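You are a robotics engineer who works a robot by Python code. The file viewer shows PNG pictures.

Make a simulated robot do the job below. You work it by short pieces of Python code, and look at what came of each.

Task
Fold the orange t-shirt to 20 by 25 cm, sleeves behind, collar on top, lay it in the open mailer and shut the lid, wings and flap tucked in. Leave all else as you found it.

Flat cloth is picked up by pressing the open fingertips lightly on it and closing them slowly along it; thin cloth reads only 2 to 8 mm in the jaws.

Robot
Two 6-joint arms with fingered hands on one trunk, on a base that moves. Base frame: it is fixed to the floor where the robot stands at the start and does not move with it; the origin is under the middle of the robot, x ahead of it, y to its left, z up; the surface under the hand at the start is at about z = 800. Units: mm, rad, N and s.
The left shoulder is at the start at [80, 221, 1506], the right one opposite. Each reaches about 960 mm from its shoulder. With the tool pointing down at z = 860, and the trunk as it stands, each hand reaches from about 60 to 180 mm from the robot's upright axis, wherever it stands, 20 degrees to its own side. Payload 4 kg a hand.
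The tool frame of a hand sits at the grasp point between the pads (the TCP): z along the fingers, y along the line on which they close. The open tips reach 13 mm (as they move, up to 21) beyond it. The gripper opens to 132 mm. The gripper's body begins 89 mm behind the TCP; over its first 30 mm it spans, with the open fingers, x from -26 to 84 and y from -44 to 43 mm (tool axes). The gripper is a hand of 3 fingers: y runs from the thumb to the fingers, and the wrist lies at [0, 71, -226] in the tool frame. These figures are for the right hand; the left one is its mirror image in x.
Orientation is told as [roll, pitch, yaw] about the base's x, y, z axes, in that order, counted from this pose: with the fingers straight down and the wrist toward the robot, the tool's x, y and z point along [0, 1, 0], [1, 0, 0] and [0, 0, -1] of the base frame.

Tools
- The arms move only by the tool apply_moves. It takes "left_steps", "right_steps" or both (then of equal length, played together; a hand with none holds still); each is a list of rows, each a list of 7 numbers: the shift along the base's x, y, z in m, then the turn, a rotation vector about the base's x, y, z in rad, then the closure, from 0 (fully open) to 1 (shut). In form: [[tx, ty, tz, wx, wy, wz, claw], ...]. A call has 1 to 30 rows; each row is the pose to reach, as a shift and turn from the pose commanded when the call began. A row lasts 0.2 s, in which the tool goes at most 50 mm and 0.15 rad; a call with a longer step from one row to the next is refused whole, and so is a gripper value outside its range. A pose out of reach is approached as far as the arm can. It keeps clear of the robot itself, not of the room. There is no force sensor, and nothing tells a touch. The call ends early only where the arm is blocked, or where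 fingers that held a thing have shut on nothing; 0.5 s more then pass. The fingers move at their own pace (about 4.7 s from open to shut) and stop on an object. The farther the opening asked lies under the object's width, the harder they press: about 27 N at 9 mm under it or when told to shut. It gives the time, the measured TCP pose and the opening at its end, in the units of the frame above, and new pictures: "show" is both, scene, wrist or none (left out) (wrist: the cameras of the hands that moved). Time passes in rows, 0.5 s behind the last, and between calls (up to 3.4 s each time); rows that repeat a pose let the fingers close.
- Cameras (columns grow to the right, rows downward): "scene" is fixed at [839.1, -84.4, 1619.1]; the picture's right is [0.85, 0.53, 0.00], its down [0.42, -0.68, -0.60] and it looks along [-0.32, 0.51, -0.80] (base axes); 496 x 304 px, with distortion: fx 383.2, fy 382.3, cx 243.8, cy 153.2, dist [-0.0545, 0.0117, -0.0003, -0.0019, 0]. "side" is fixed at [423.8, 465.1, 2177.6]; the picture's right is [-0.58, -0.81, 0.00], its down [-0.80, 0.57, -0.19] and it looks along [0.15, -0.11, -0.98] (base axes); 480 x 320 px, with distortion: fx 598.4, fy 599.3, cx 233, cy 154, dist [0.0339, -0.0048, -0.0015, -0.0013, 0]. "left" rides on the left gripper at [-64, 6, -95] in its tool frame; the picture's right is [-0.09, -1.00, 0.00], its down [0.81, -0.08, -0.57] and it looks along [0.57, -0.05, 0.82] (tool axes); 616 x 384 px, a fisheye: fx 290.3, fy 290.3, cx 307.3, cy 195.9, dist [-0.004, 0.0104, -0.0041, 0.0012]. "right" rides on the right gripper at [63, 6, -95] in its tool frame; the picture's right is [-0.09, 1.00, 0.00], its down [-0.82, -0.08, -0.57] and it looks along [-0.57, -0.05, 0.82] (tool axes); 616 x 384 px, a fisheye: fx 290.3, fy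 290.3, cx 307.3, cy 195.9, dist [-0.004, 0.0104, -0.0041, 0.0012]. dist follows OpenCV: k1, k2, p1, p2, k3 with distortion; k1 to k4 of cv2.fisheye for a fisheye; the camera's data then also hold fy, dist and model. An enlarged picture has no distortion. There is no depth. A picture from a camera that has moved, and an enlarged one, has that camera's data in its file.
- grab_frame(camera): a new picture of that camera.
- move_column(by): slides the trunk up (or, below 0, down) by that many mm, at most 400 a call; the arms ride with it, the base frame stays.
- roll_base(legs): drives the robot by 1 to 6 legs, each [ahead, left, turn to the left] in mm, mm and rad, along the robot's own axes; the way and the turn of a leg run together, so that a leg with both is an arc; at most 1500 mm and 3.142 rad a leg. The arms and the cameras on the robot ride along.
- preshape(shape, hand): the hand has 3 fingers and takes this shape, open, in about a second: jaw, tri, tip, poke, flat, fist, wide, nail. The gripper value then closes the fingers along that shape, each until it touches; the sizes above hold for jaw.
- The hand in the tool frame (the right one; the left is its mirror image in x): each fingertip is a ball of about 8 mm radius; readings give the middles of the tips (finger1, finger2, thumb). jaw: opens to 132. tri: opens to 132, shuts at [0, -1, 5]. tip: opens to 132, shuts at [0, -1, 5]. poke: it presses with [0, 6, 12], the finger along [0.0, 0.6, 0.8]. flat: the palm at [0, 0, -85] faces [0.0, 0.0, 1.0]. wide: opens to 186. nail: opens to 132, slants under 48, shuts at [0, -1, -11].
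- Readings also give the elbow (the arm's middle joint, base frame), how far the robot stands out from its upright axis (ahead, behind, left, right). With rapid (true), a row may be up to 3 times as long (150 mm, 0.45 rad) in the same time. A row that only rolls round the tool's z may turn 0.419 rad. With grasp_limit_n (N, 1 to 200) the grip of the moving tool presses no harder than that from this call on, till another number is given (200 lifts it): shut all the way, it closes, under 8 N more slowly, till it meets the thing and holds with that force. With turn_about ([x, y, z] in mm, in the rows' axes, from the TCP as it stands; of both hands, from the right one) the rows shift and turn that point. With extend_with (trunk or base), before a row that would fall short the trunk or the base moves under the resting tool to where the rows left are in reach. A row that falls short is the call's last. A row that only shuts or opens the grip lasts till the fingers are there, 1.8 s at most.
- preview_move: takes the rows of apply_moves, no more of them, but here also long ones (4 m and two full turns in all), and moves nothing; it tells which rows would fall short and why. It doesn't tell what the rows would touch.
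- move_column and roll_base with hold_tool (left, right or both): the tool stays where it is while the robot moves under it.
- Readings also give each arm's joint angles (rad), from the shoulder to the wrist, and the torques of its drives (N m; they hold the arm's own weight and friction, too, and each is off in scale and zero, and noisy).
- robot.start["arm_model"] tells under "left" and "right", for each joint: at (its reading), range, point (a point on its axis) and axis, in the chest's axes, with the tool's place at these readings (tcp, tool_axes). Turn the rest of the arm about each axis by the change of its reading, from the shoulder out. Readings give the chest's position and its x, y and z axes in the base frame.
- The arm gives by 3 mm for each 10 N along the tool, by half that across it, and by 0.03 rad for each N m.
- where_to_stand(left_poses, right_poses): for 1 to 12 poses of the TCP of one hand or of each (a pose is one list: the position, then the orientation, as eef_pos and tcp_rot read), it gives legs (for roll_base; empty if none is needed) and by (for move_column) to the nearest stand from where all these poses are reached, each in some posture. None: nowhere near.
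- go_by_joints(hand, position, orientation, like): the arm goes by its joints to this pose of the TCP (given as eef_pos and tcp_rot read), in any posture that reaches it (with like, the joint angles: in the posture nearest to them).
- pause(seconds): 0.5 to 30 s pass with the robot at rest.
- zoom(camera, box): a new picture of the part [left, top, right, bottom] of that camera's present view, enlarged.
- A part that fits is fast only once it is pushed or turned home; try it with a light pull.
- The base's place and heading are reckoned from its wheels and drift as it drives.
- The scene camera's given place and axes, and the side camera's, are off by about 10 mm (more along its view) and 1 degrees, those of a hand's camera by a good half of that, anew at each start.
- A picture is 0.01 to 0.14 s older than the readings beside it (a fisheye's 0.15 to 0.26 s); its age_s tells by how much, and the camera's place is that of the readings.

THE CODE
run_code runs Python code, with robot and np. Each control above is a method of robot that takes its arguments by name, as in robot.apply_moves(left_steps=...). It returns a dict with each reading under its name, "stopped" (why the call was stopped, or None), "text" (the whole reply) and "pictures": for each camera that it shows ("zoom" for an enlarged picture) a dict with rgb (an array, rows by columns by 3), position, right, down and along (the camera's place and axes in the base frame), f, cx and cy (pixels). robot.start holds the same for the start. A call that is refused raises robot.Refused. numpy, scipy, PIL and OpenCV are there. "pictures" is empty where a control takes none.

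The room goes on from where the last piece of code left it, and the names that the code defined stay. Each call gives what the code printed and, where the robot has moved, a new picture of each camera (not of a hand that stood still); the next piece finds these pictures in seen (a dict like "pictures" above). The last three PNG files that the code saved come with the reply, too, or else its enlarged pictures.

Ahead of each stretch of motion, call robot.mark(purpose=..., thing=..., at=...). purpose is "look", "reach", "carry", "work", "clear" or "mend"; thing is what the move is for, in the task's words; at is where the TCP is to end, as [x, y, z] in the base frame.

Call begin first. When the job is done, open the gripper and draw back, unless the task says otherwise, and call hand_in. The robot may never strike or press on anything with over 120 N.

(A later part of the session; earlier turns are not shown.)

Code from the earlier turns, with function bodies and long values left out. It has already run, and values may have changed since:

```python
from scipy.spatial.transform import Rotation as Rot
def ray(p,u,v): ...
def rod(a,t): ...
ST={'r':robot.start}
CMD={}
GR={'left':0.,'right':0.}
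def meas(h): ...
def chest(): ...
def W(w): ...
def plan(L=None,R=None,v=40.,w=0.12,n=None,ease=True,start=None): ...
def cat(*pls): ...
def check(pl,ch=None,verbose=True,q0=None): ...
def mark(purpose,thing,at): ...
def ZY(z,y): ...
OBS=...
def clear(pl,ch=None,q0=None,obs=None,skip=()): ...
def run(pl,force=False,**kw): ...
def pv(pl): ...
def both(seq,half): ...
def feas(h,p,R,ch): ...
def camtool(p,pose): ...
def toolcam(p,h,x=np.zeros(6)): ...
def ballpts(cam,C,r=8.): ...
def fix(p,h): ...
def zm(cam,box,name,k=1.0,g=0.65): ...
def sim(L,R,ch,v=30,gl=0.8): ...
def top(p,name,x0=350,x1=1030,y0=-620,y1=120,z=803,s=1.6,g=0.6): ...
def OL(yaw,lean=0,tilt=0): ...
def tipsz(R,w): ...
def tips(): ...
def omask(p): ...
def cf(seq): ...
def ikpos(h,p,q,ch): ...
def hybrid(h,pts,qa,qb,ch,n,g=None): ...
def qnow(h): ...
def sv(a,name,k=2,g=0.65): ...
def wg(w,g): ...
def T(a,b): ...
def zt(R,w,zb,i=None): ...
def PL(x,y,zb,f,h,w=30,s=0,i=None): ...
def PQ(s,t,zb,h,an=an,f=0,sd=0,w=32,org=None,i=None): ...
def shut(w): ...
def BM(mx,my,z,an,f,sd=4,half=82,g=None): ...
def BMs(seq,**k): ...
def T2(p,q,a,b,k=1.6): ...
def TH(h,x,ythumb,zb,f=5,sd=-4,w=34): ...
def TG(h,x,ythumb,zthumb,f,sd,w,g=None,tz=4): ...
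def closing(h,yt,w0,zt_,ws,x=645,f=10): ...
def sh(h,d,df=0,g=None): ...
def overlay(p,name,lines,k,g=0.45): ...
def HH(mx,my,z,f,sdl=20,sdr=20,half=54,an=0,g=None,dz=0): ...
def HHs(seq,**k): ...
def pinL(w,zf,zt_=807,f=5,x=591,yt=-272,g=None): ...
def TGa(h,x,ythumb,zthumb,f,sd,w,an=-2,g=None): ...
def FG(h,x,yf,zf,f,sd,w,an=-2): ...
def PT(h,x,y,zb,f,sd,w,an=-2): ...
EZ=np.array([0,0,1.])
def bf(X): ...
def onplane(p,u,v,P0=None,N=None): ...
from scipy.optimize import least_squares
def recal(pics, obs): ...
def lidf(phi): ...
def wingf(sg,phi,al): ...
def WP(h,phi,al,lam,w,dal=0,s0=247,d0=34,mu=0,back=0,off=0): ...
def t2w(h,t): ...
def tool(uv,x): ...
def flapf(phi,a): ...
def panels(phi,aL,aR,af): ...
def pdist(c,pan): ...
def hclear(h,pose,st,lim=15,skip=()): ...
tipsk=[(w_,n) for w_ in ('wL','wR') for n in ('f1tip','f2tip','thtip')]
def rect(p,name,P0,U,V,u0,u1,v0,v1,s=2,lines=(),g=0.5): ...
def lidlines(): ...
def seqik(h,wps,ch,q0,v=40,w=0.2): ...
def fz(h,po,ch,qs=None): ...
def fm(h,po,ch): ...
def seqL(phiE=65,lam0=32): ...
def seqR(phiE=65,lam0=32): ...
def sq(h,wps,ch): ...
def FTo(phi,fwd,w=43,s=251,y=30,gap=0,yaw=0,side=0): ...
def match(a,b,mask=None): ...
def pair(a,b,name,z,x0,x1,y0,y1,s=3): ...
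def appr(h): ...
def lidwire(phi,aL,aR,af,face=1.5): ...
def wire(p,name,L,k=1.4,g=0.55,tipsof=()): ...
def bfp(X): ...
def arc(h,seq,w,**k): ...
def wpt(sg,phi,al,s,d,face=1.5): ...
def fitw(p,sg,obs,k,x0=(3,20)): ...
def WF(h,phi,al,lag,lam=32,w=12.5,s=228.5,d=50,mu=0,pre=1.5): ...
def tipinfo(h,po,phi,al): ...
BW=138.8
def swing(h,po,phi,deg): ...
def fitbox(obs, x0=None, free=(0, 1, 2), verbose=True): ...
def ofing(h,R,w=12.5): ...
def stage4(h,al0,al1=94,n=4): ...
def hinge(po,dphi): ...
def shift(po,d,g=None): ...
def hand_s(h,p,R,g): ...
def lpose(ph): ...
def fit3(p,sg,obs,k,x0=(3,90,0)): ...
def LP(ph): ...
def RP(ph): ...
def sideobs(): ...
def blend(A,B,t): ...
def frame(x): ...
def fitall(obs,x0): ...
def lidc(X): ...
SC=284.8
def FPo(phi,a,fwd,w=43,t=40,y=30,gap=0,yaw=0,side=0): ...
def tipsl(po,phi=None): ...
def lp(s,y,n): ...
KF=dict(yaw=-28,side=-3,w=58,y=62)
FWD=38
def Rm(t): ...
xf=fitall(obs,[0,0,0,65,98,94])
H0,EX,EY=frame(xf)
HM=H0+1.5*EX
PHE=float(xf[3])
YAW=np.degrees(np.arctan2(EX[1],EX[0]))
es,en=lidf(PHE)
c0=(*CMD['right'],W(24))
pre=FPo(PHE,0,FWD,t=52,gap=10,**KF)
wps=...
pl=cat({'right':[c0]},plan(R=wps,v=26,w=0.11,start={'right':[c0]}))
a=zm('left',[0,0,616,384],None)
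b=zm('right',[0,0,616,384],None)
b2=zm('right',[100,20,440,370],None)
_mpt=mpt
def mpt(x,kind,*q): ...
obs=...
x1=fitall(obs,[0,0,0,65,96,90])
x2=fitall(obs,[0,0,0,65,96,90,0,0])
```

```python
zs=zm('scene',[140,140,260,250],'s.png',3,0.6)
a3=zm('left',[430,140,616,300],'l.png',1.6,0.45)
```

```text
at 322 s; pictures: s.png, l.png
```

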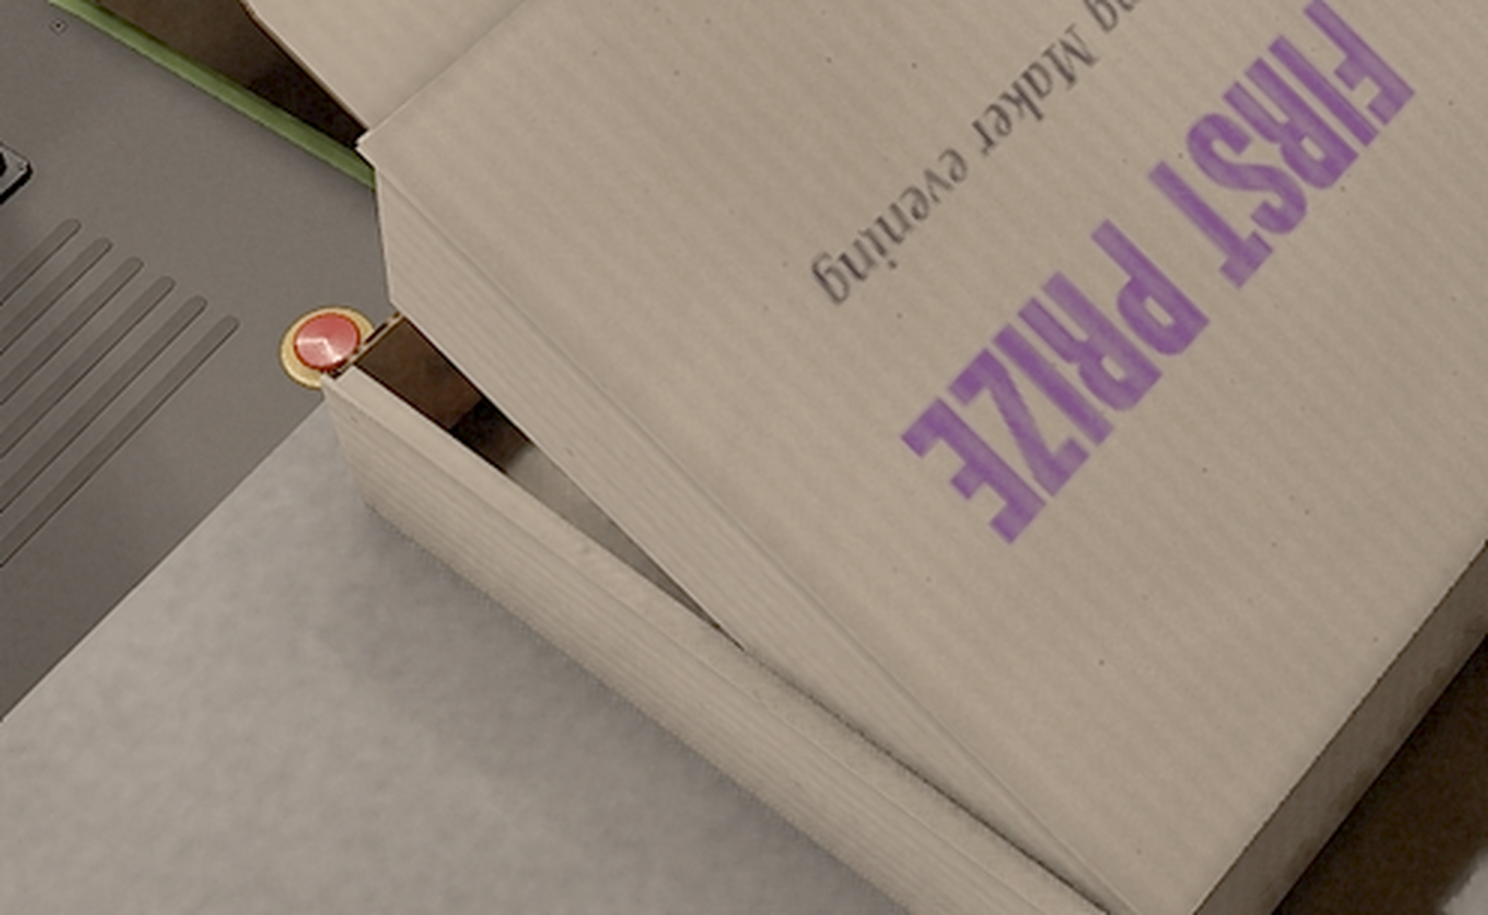

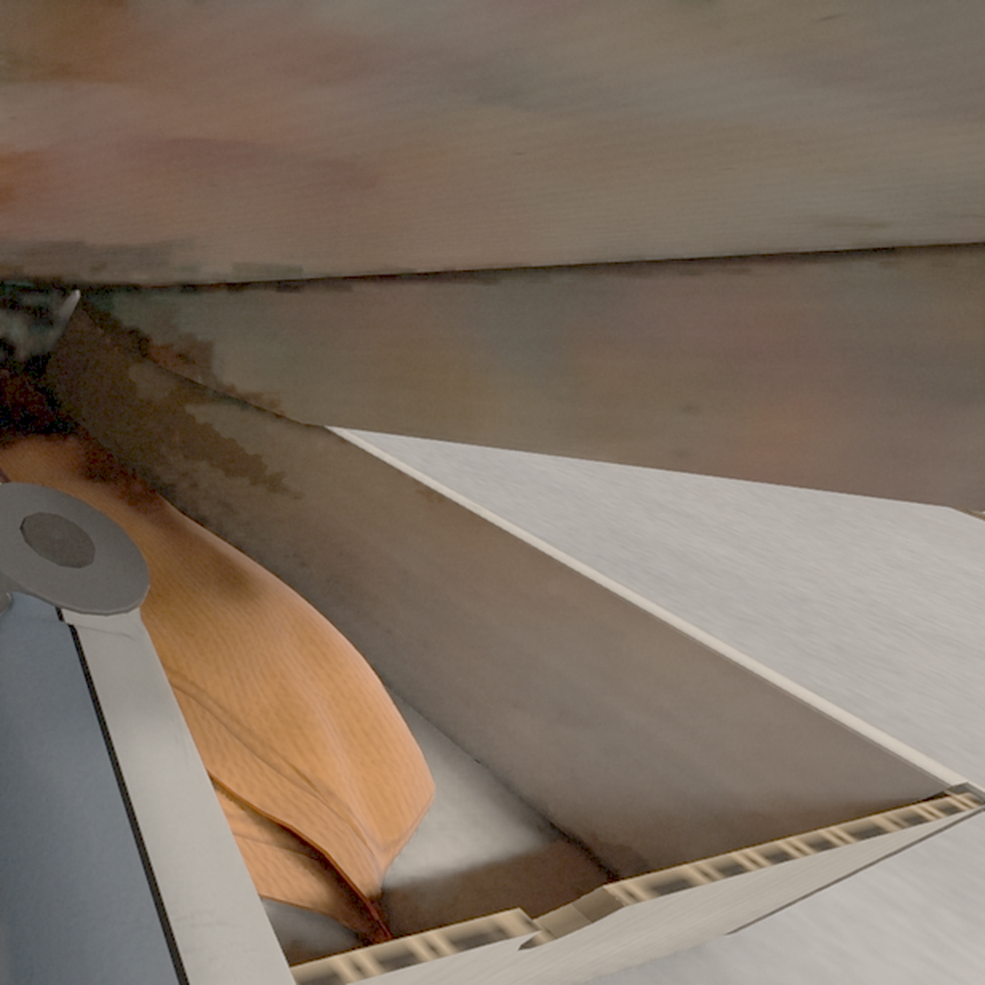

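```python
def adopt(x):
    global H0,EX,EY,HM,PHE,YAW,es,en
    H0,EX,EY=frame(x);HM=H0+1.5*EX;PHE=float(x[3]);YAW=np.degrees(np.arctan2(EX[1],EX[0]));es,en=lidf(PHE);print('H0',H0,'yaw',round(YAW,2),'phi',round(PHE,2))
adopt(x1)
RF=CMD['right'][1].copy();dR=CMD['right'][0]-meas('right')[0];TH=np.array([0,-38,4.2])
def FT(a_,y=67,gap=0,phi=None):
    phi=PHE if phi is None else phi
    es_,en_=lidf(phi);ef,nf=flapf(phi,a_);t=52-8*np.radians(a_)
    return (HM+SC*es_+y*EY+t*ef-(9.5+gap)*nf-RF@TH+dR,RF,W(58))
pl={'right':[FT(0,gap=3.5)]+[FT(a_) for a_ in (2,10,20,30,40,47,50)]}
mark('work','the lid\'s flap',pl['right'][-1][0]);check(pl)
run(pl);tips()
a=zm('left',[0,0,616,384],None);b2=zm('right',[100,20,440,370],None)
wire(a,'l.png',lidwire(PHE,91,87,50),1.5,0.5,tipsof=['left','right']);wire(b2,'r.png',lidwire(PHE,91,87,50,-1.5),1.6,0.7,tipsof=['right'])
zs=zm('scene',[120,70,340,280],'s.png',2.6,0.55)
```

```text
H0 [711.77 332.08 866.5 ] yaw -3.83 phi 63.9
right 8 rows bad [] min margin 0.17 (0, 4) max dq 0.03 q [-0.66, 0.25, 1.66, 0.18, -1.72, 1.15]
t 324.4 stopped None base [-97.0, 320.7, 0.006] chest [-92.0, 319.6, 1499.6]
  left [517.2, 482.6, 912.5] [-95.91   4.7   74.43] w 4.0 q [0.19, 0.19, 0.0, 0.66, 1.94, -1.36, -0.79] cmd [519.87 481.36 911.46]
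  right [438.9, 401.4, 1010.0] [ 17.13 -34.09 -35.41] w 58.1 q [-0.66, 0.24, 0.0, 1.69, 0.18, -1.74, 1.15] cmd [ 441.97  400.73 1005.29]
left [[-11.6, 7.8, 2.8], [11.9, 12.5, 5.8], [-0.3, -4.9, 2.3]] bottoms [915.65 892.27 905.43] tau [0.2, 12.15, 1.28, 7.19, 1.38, -2.1, -0.63]
right [[12.1, 37.1, 4.4], [-12.4, 37.0, 5.0], [0.1, -38.0, 4.2]] bottoms [1022.26 1015.76  977.4 ] tau [1.03, 12.42, 0.25, 4.87, -0.01, 0.26, -0.1]
at 324 s; pictures: scene, right, side, l.png, r.png, s.png
```

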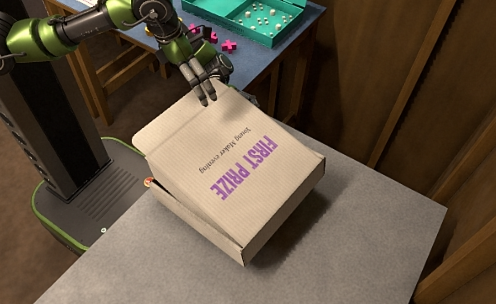

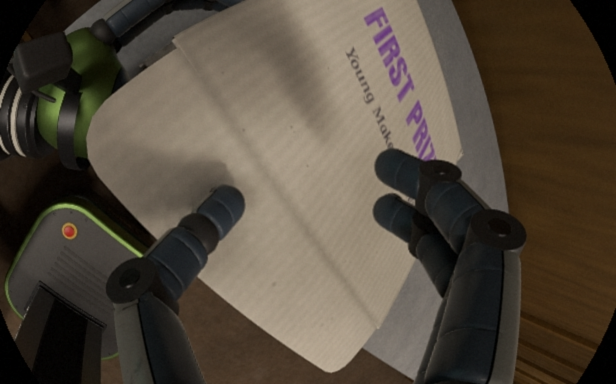

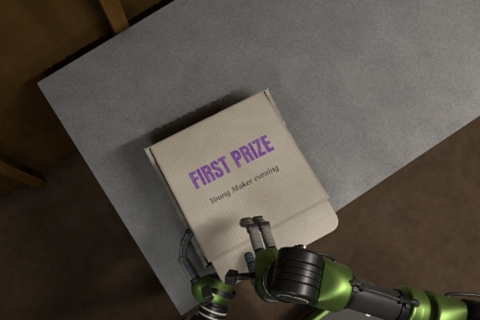

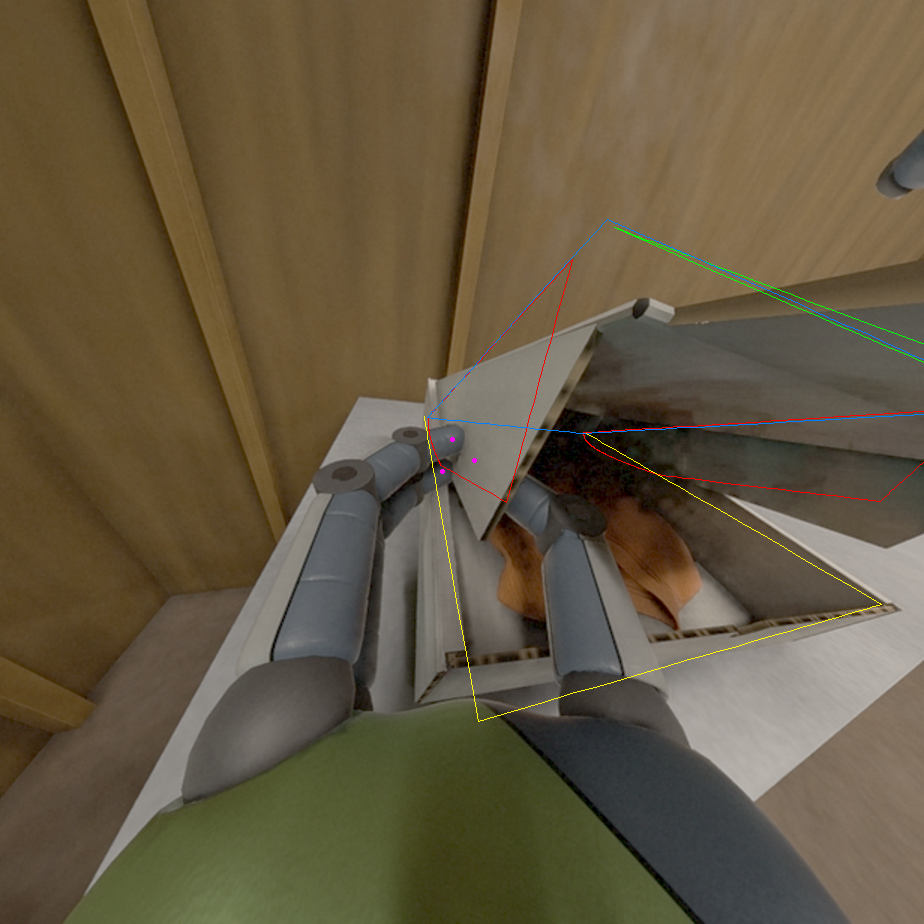

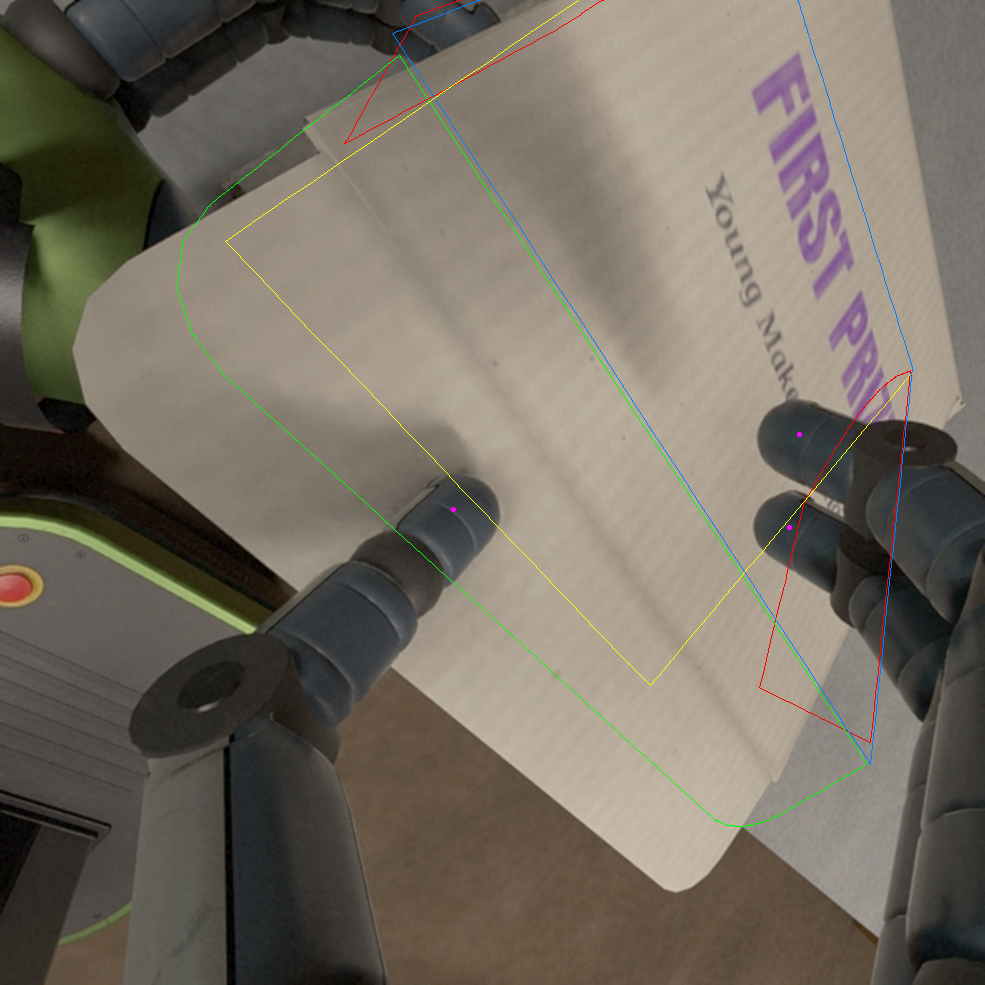

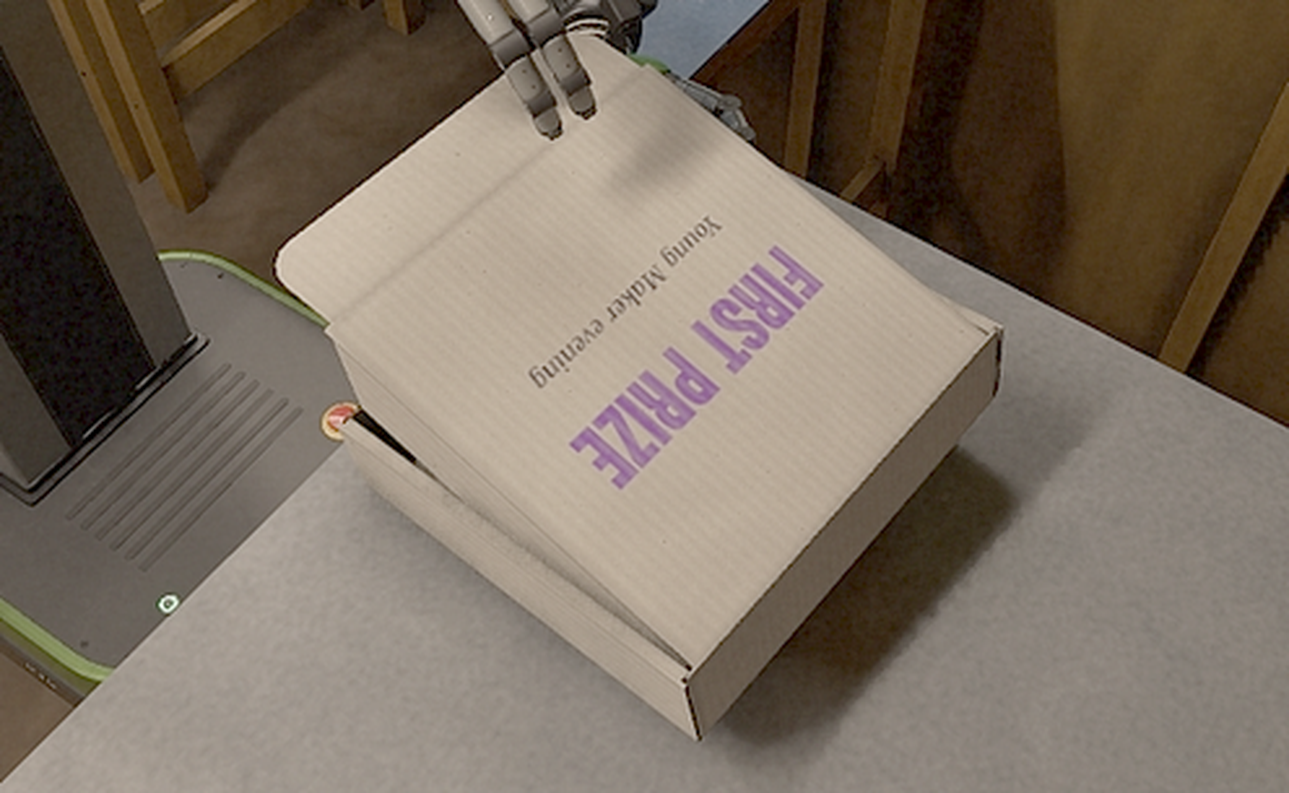

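```python
def mp6(x,kind,*q):
    Rr=Rot.from_rotvec(np.radians(x[3:6])).as_matrix();o=H0+x[:3];ex,ey,ez=Rr@EX,Rr@EY,Rr@EZ
    ph=np.radians(x[6]);es=-np.sin(ph)*ex+np.cos(ph)*ez;en=-np.cos(ph)*ex-np.sin(ph)*ez;hm=o+1.5*ex
    if kind=='b': return o+q[0]*ex+q[1]*ey+q[2]*ez
    if kind=='l': return hm+q[0]*es+q[1]*ey+q[2]*en
    if kind=='w':
        sg=q[0];al=np.radians(x[7] if sg>0 else 87);ed=np.cos(al)*sg*ey+np.sin(al)*en;nw=np.cos(al)*en-np.sin(al)*sg*ey
        return hm+q[1]*es+sg*BW*ey+q[2]*ed+1.5*nw
    if kind=='f':
        a_=np.radians(x[8]);return hm+SC*es+q[0]*ey+q[1]*(np.cos(a_)*es+np.sin(a_)*en)+q[2]*(np.cos(a_)*en-np.sin(a_)*es)
def fit6(obs,lines,x0):
    def res(x):
        r=[]
        for p,k,uv,kind,*q in obs:
            X=mp6(x,kind,*q);C=np.array(p['position']);D=np.linalg.norm(X-C);dr=np.array(ray(p,*((np.array(uv)+0.5)/k-0.5)));dr=dr[-1] if dr.ndim>1 else dr;dr=dr/np.linalg.norm(dr)
            r+=list(((X-C)-((X-C)@dr)*dr)/(1+D/150))
        for p,k,uv,A,B in lines:
            A=mp6(x,*A);B=mp6(x,*B);C=np.array(p['position']);dr=np.array(ray(p,*((np.array(uv)+0.5)/k-0.5)));dr=dr[-1] if dr.ndim>1 else dr
            n=np.cross(dr,B-A);r.append((A-C)@n/np.linalg.norm(n)/2)
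        return np.array(r)
    s=least_squares(res,x0);print('fit',s.x.round(1),'rms',np.sqrt(np.mean(s.fun**2)).round(2),'max',np.abs(s.fun).max().round(1));return s.x
obs=[(a,1.5,(645,319),'l',284,138.3,1.5),(a,1.5,(599,328),'w',1,275,1.5),(a,1.5,(485,541),'w',1,253,58.5),(a,1.5,(462,651),'b',-285,143.3,0),(a,1.5,(880,603),'b',-287,-143.3,0),(a,1.5,(437,381),'b',0,143.3,0),(a,1.5,(886,547),'w',-1,253,58.5),
 (b2,1.6,(306,118),'l',284,140,-1.5),(b2,1.6,(778,782),'l',284,-140,-1.5),(b2,1.6,(955,405),'l',0,-140,-1.5)]
lines=[(b2,1.6,uv,('f',-100,64,-1.5),('f',100,64,-1.5)) for uv in [(150,466),(280,575),(420,687),(640,871)]]
x6=fit6(obs,lines,[0,0,20,0,-5,0,70,90,10])
for nm,q in (('FL',(-290,153,-64)),('FR',(-290,-153,-64)),('RL',(3,153,-64)),('RR',(3,-153,-64))): print(nm,mp6(x6,'b',*q).round(1))
o=mp6(x6,'l',0,0,0);B=np.c_[mp6(x6,'l',1,0,0)-o,mp6(x6,'l',0,1,0)-o,mp6(x6,'l',0,0,1)-o]
for h in CMD: print(h,[((t2w(h,t)-o)@B).round(1) for t in ST['r'][h+'_fingertips']])
zd=zm('side',[130,80,360,290],'d.png',2.8,0.7);zs=zm('scene',[120,140,280,290],'s.png',2.8,0.6)
```

```text
fit [ -2.7 -12.   43.1   2.1  -7.1  -3.3  70.8  87.9  22.5] rms 0.77 max 2.4
FL [450.1 510.4 818.6]
FR [413. 207. 804.]
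RL [738.6 473.5 853.8]
RR [701.6 170.1 839.2]
left [array([205.5, 146.9,  37.9]), array([194.8, 147.8,  59.5]), array([204.8, 132.9,  47.5])]
right [array([265.7,  50.2, -63. ]), array([271.6,  27.4, -56.1]), array([313.1,  66.6,  -5.9])]
at 324 s; pictures: d.png, s.png
```

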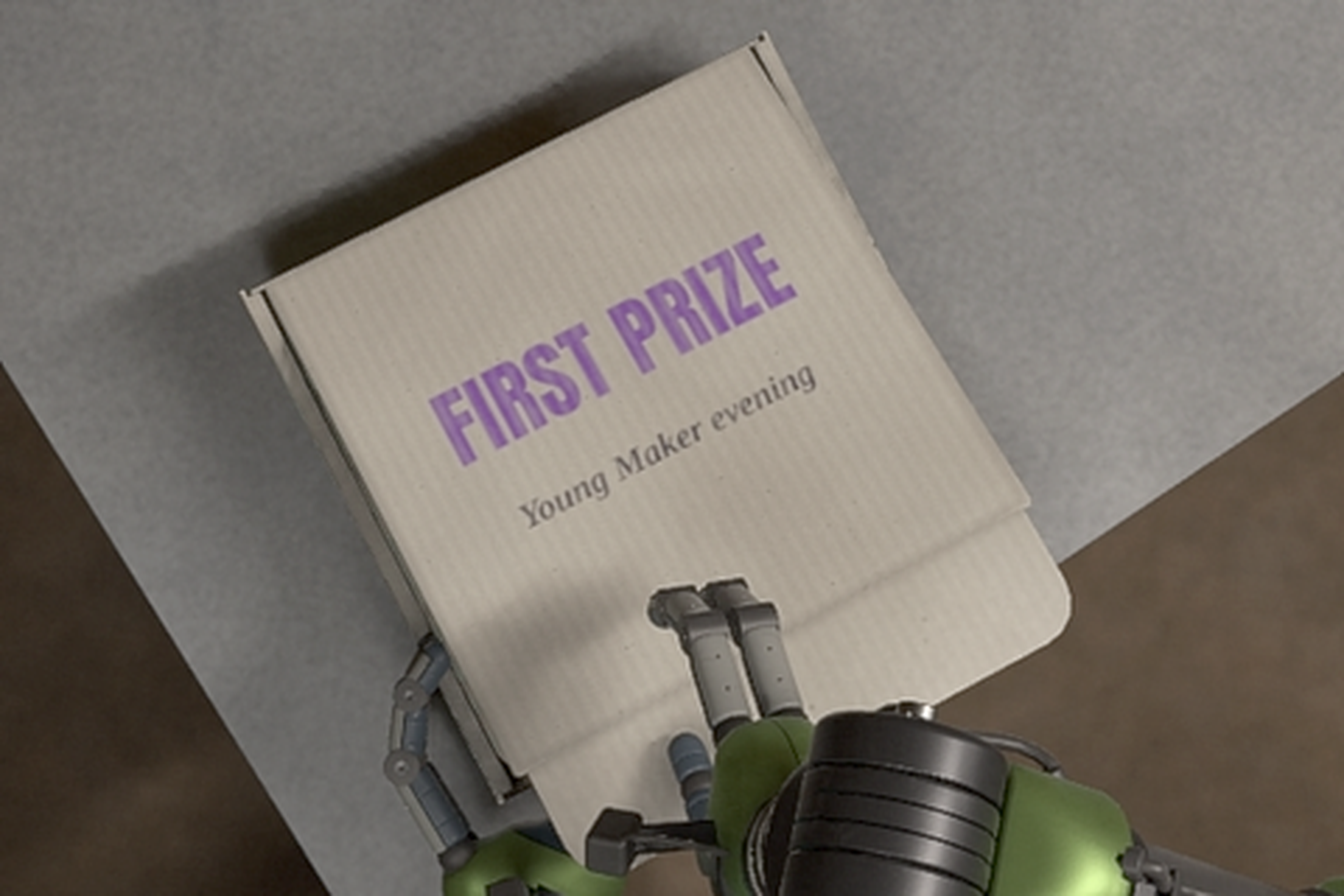

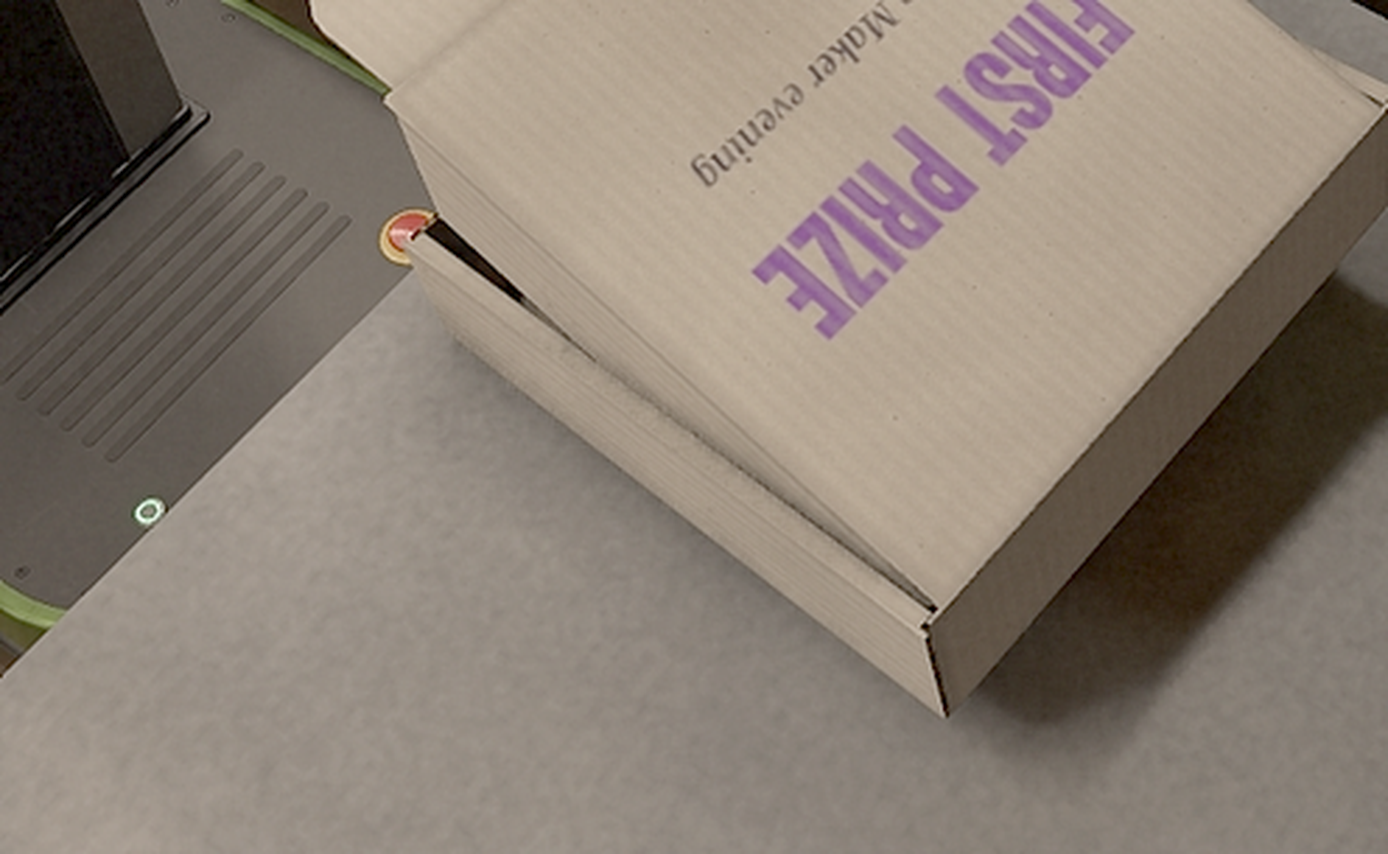

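```python
Rt=Rot.from_rotvec(np.radians(x6[3:6])).as_matrix();ex6,ey6,ez6=Rt@EX,Rt@EY,Rt@EZ
FRc=mp6(x6,'b',-290,-153,-64)
ax=np.cross(ez6,EZ);ang=np.arcsin(np.linalg.norm(ax));ax/=np.linalg.norm(ax);print('tilt',np.degrees(ang),ax)
def lev(po,t=1.,dyaw=0,dp=(0,0,0)):
    Rr=rod([0,0,1],np.radians(dyaw)*t)@rod(ax,ang*t);return (FRc+Rr@(po[0]-FRc)+t*np.array(dp,float),Rr@po[1],po[2])
H0s,EXs,EYs,PHs=H0.copy(),EX.copy(),EY.copy(),PHE
Rl=rod(ax,ang);H0=FRc+Rl@(mp6(x6,'b',0,0,0)-FRc);EX=Rl@ex6;EY=Rl@ey6;HM=H0+1.5*EX;PHE=float(x6[6]);es,en=lidf(PHE);print(H0,EX,PHE)
pL=lev((*meas('left'),W(3)));print(pL[0],lidc(pL[0]),hclear('left',pL,(PHE,88,87,22),skip=tipsk,lim=20),fm('left',pL,chest()))
print([(a_,hclear('left',pL,(PHE,88,87,a_),lim=50).get('flap')) for a_ in range(20,101,10)])
for dm in (6,12):
    Rr=rod(en,np.radians(dm));z0=-pL[1][:,2]
    if (Rr@z0)@EY<z0@EY: Rr=Rr.T
    po=(pL[0],Rr@pL[1],pL[2]);print(dm,hclear('left',po,(PHE,88,87,22),skip=tipsk,lim=20),[(a_,hclear('left',po,(PHE,88,87,a_),lim=50).get('flap')) for a_ in range(30,101,10)])
pR=lev((*meas('right'),W(58)));print(pR[0],hclear('right',pR,(PHE,88,87,22.5),lim=20))
print([bfp(pL[0]+pL[1]@np.array(t)).round(1) for t in ST['r']['left_fingertips']])
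```

```text
tilt 7.432437035018165 [-0.25  0.97  0.  ]
[719.78 322.88 867.97] [ 0.99 -0.12 -0.  ] 70.77483990183927
[529.4  485.77 889.58] [206. 138.  49.] {'wL': (0.5, 'f2d'), 'flap': (17.8, 'cam'), 'sideL': (-1.9, 'f2d'), 'front': (10.4, 'palm')} 0.482
[(20, (17.9, 'cam')), (30, (12.4, 'strap')), (40, (8.4, 'strap')), (50, (8.6, 'strap')), (60, (3.2, 'palm')), (70, (0.2, 'palm')), (80, (0.2, 'thp')), (90, (-4.4, 'thp')), (100, (-8.2, 'thp'))]
6 {'wL': (0.1, 'f2d'), 'sideL': (-2.4, 'f2d'), 'front': (10.0, 'palm')} [(30, (21.2, 'strap')), (40, (15.7, 'strap')), (50, (12.9, 'strap')), (60, (8.6, 'palm')), (70, (6.2, 'palm')), (80, (0.9, 'thp')), (90, (-5.0, 'thp')), (100, (-9.2, 'thp'))]
12 {'wL': (-0.5, 'f2d'), 'sideL': (-2.9, 'f2d'), 'front': (11.6, 'palm')} [(30, (28.3, 'strap')), (40, (22.4, 'strap')), (50, (20.3, 'strap')), (60, (15.1, 'palm')), (70, (11.6, 'thp')), (80, (4.0, 'thp')), (90, (-2.9, 'thp')), (100, (-7.7, 'thp'))]
[464.09 407.95 998.7 ] {'lid': (18.9, 'thtip'), 'flap': (6.7, 'thtip')}
[array([-205. ,  146.9,   31.9]), array([-202.1,  147.8,    7.9]), array([-207.5,  132.9,   22.6])]
at 324 s; pictures: none, as the robot has not moved
```

```python
H0,EX,EY,PHE=H0s.copy(),EXs.copy(),EYs.copy(),PHs;HM=H0+1.5*EX
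a3=zm('left',[380,0,616,200],None);wire(a3,'l.png',[],1.6,0.5,tipsof=['right'])
b3=zm('right',[120,130,330,310],None);wire(b3,'r.png',[],1.6,0.7,tipsof=['right'])
```

```text
at 324 s; pictures: l.png, r.png
```

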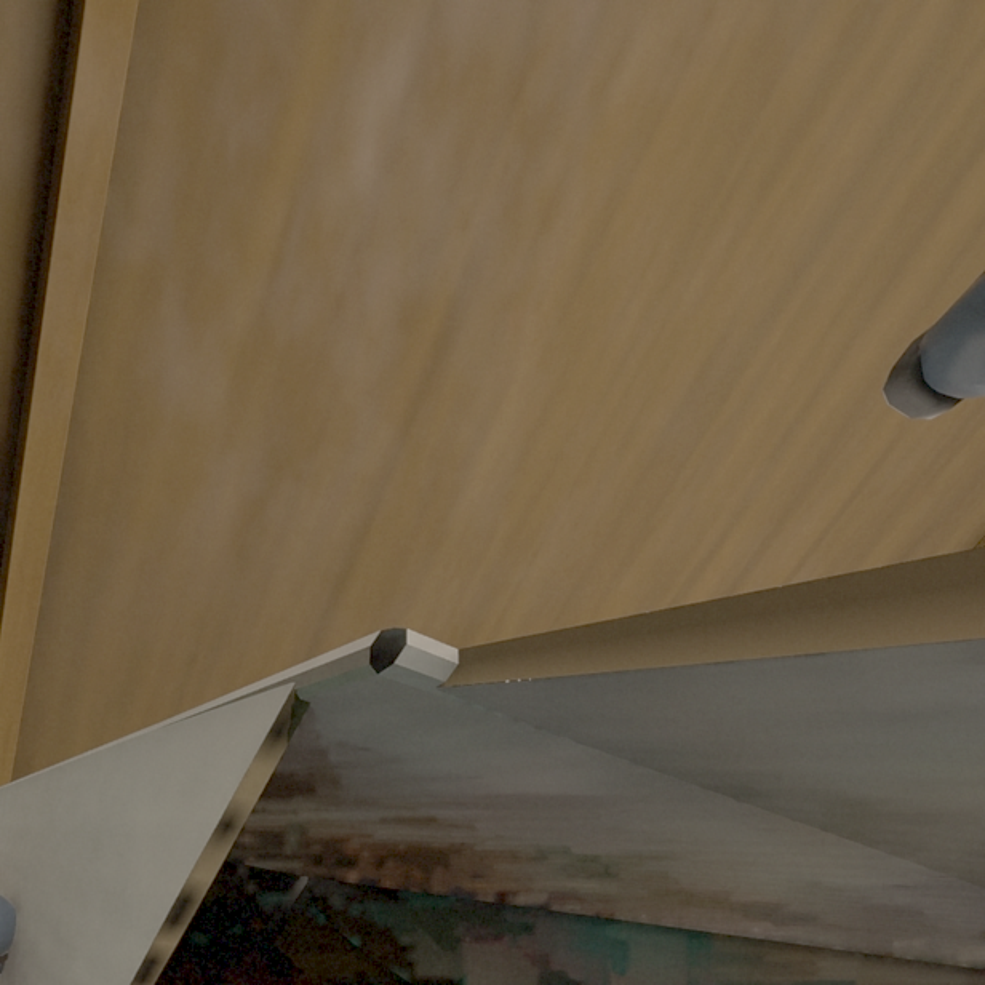

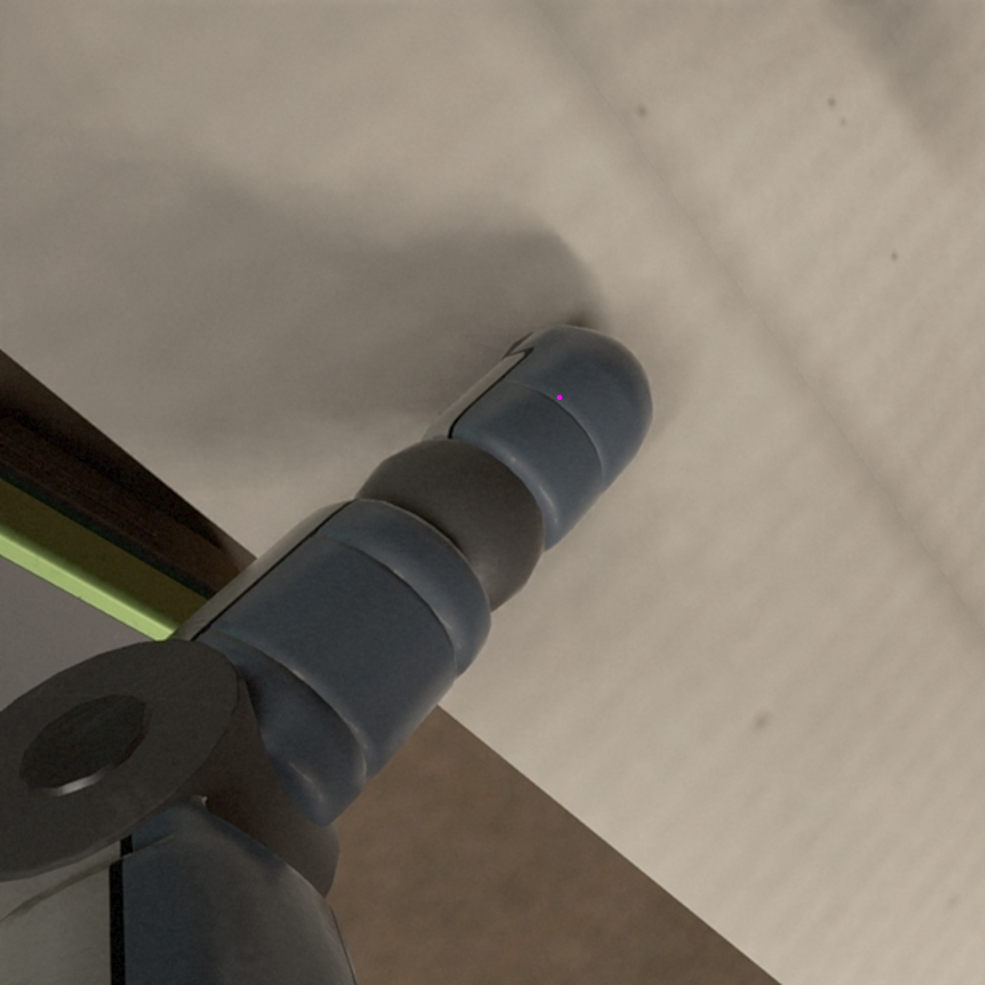

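```python
lines2=lines+[(a3,1.6,uv,('f',136,0,1.5),('f',136,40,1.5)) for uv in [(700,664),(980,640)]*3]+[(a3,1.6,uv,('f',136,0,-1.5),('f',136,40,-1.5)) for uv in [(700,603),(975,549)]*3]
obs2=obs+[(a3,1.6,(443,686),'f',136,0,1.5),(a3,1.6,(388,665),'l',284,139.5,0.7)]
x6=fit6(obs2,lines2,x6)
o=mp6(x6,'l',0,0,0);B=np.c_[mp6(x6,'l',1,0,0)-o,mp6(x6,'l',0,1,0)-o,mp6(x6,'l',0,0,1)-o]
for h in CMD: print(h,[((t2w(h,t)-o)@B).round(1) for t in ST['r'][h+'_fingertips']])
th=(t2w('right',ST['r']['right_fingertips'][2])-o)@B;aa=np.radians(x6[8]);print('t',(th[0]-SC)*np.cos(aa)+th[2]*np.sin(aa),'dist',th[2]*np.cos(aa)-(th[0]-SC)*np.sin(aa))
for nm,q in (('FL',(-290,153,-64)),('FR',(-290,-153,-64)),('RL',(3,153,-64)),('RR',(3,-153,-64))): print(nm,mp6(x6,'b',*q).round(1))
```

```text
fit [ -1.7 -12.   41.6   2.3  -7.   -3.1  70.6  87.3  13.7] rms 0.71 max 2.1
left [array([206. , 147.5,  38.1]), array([195.3, 148.2,  59.7]), array([205.3, 133.5,  47.7])]
right [array([267.1,  51.1, -62.6]), array([273.1,  28.4, -55.8]), array([314.2,  67.6,  -5.2])]
t 27.318442434736852 dist -11.98222756303709
FL [450.2 510.  818.5]
FR [414.1 206.5 803. ]
RL [739.  473.8 852.7]
RR [702.8 170.3 837.3]
at 324 s; pictures: none, as the robot has not moved
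```

```python
Rt=Rot.from_rotvec(np.radians(x6[3:6])).as_matrix();ex6,ey6,ez6=Rt@EX,Rt@EY,Rt@EZ
FRc=mp6(x6,'b',-290,-153,-64);ax=np.cross(ez6,EZ);ang=np.arcsin(np.linalg.norm(ax));ax/=np.linalg.norm(ax)
Rl=rod(ax,ang);Hn=FRc+Rl@(mp6(x6,'b',0,0,0)-FRc);PHE=float(x6[6]);H0=Hn;EX=Rl@ex6;EY=Rl@ey6;HM=H0+1.5*EX;es,en=lidf(PHE);YAW=np.degrees(np.arctan2(EX[1],EX[0]));print(H0,YAW,PHE)
cL=(*CMD['left'],GR['left']);mL=meas('left')[0]
def levL(t):
    p,R,g=lev((mL,cL[1],cL[2]),t,dp=(0,0,-2));return (p+(cL[0]-mL),R,g)
def FT(a_,y=80,gap=0,phi=None,t=None):
    phi=PHE if phi is None else phi
    es_,en_=lidf(phi);ef,nf=flapf(phi,a_);t=57-8*np.radians(a_) if t is None else t
    return (HM+SC*es_+y*EY+t*ef-(9.5+gap)*nf-RF@TH+dR,RF,W(58))
tg=FT(0,gap=6);cR=(*CMD['right'],GR['right']);print(cR[0],tg[0],levL(1)[0])
ts=[0.08,0.22,0.4,0.58,0.76,0.92,1]
pl={'left':[levL(t) for t in ts],'right':[shift(blend(cR,tg,t),[0,0,7*np.sin(np.pi*t)]) for t in ts]}
check(pl);clear(pl,obs={'table':OBS['table']})
mark('mend','the mailer',pl['left'][-1][0]);run(pl);tips()
a=zm('left',[0,0,616,384],None);b2=zm('right',[100,20,440,370],None)
wire(a,'l.png',lidwire(PHE,88,87,2),1.5,0.5,tipsof=['left','right']);wire(b2,'r.png',lidwire(PHE,88,87,2,-1.5),1.6,0.7,tipsof=['right'])
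zs=zm('scene',[120,70,340,280],'s.png',2.6,0.55)
```

```text
[720.49 323.19 866.99] -6.967329551482907 70.63978663912874
[ 441.97  400.73 1005.29] [ 441.03  422.73 1017.99] [531.87 484.9  886.01]
left 7 rows bad [] min margin 0.39 (6, 2) max dq 0.06 q [0.2, 0.31, 0.43, 1.94, -1.36, -0.76]
right 7 rows bad [] min margin 0.26 (3, 4) max dq 0.03 q [-0.7, 0.29, 1.64, 0.17, -1.73, 1.19]
clear {('left', 'table'): (15, 6, 'wrist')} arms (70, 6, 'cam', 'tip')
t 327.0 stopped None base [-97.0, 320.7, 0.006] chest [-93.5, 319.5, 1499.7]
  left [529.0, 486.3, 890.3] [-90.01   8.59  75.11] w 4.0 q [0.2, 0.27, 0.0, 0.52, 1.94, -1.35, -0.73] cmd [531.87 484.9  886.01]
  right [440.0, 422.6, 1019.4] [ 17.19 -34.49 -35.52] w 57.4 q [-0.7, 0.28, 0.0, 1.66, 0.17, -1.74, 1.19] cmd [ 441.03  422.73 1017.99]
left [[-11.6, 7.8, 2.8], [11.6, 11.5, 5.0], [-0.3, -4.9, 2.3]] bottoms [892.6  869.11 883.33] tau [0.19, 7.57, 1.37, 2.19, -0.13, 0.62, 0.88]
right [[12.1, 37.1, 4.4], [-12.4, 37.0, 5.0], [0.1, -38.0, 4.2]] bottoms [1031.89 1025.4   986.6 ] tau [0.4, 15.71, -0.14, 7.49, 0.08, 0.19, -0.07]
at 327 s; pictures: scene, right, left, side, l.png, r.png, s.png
```

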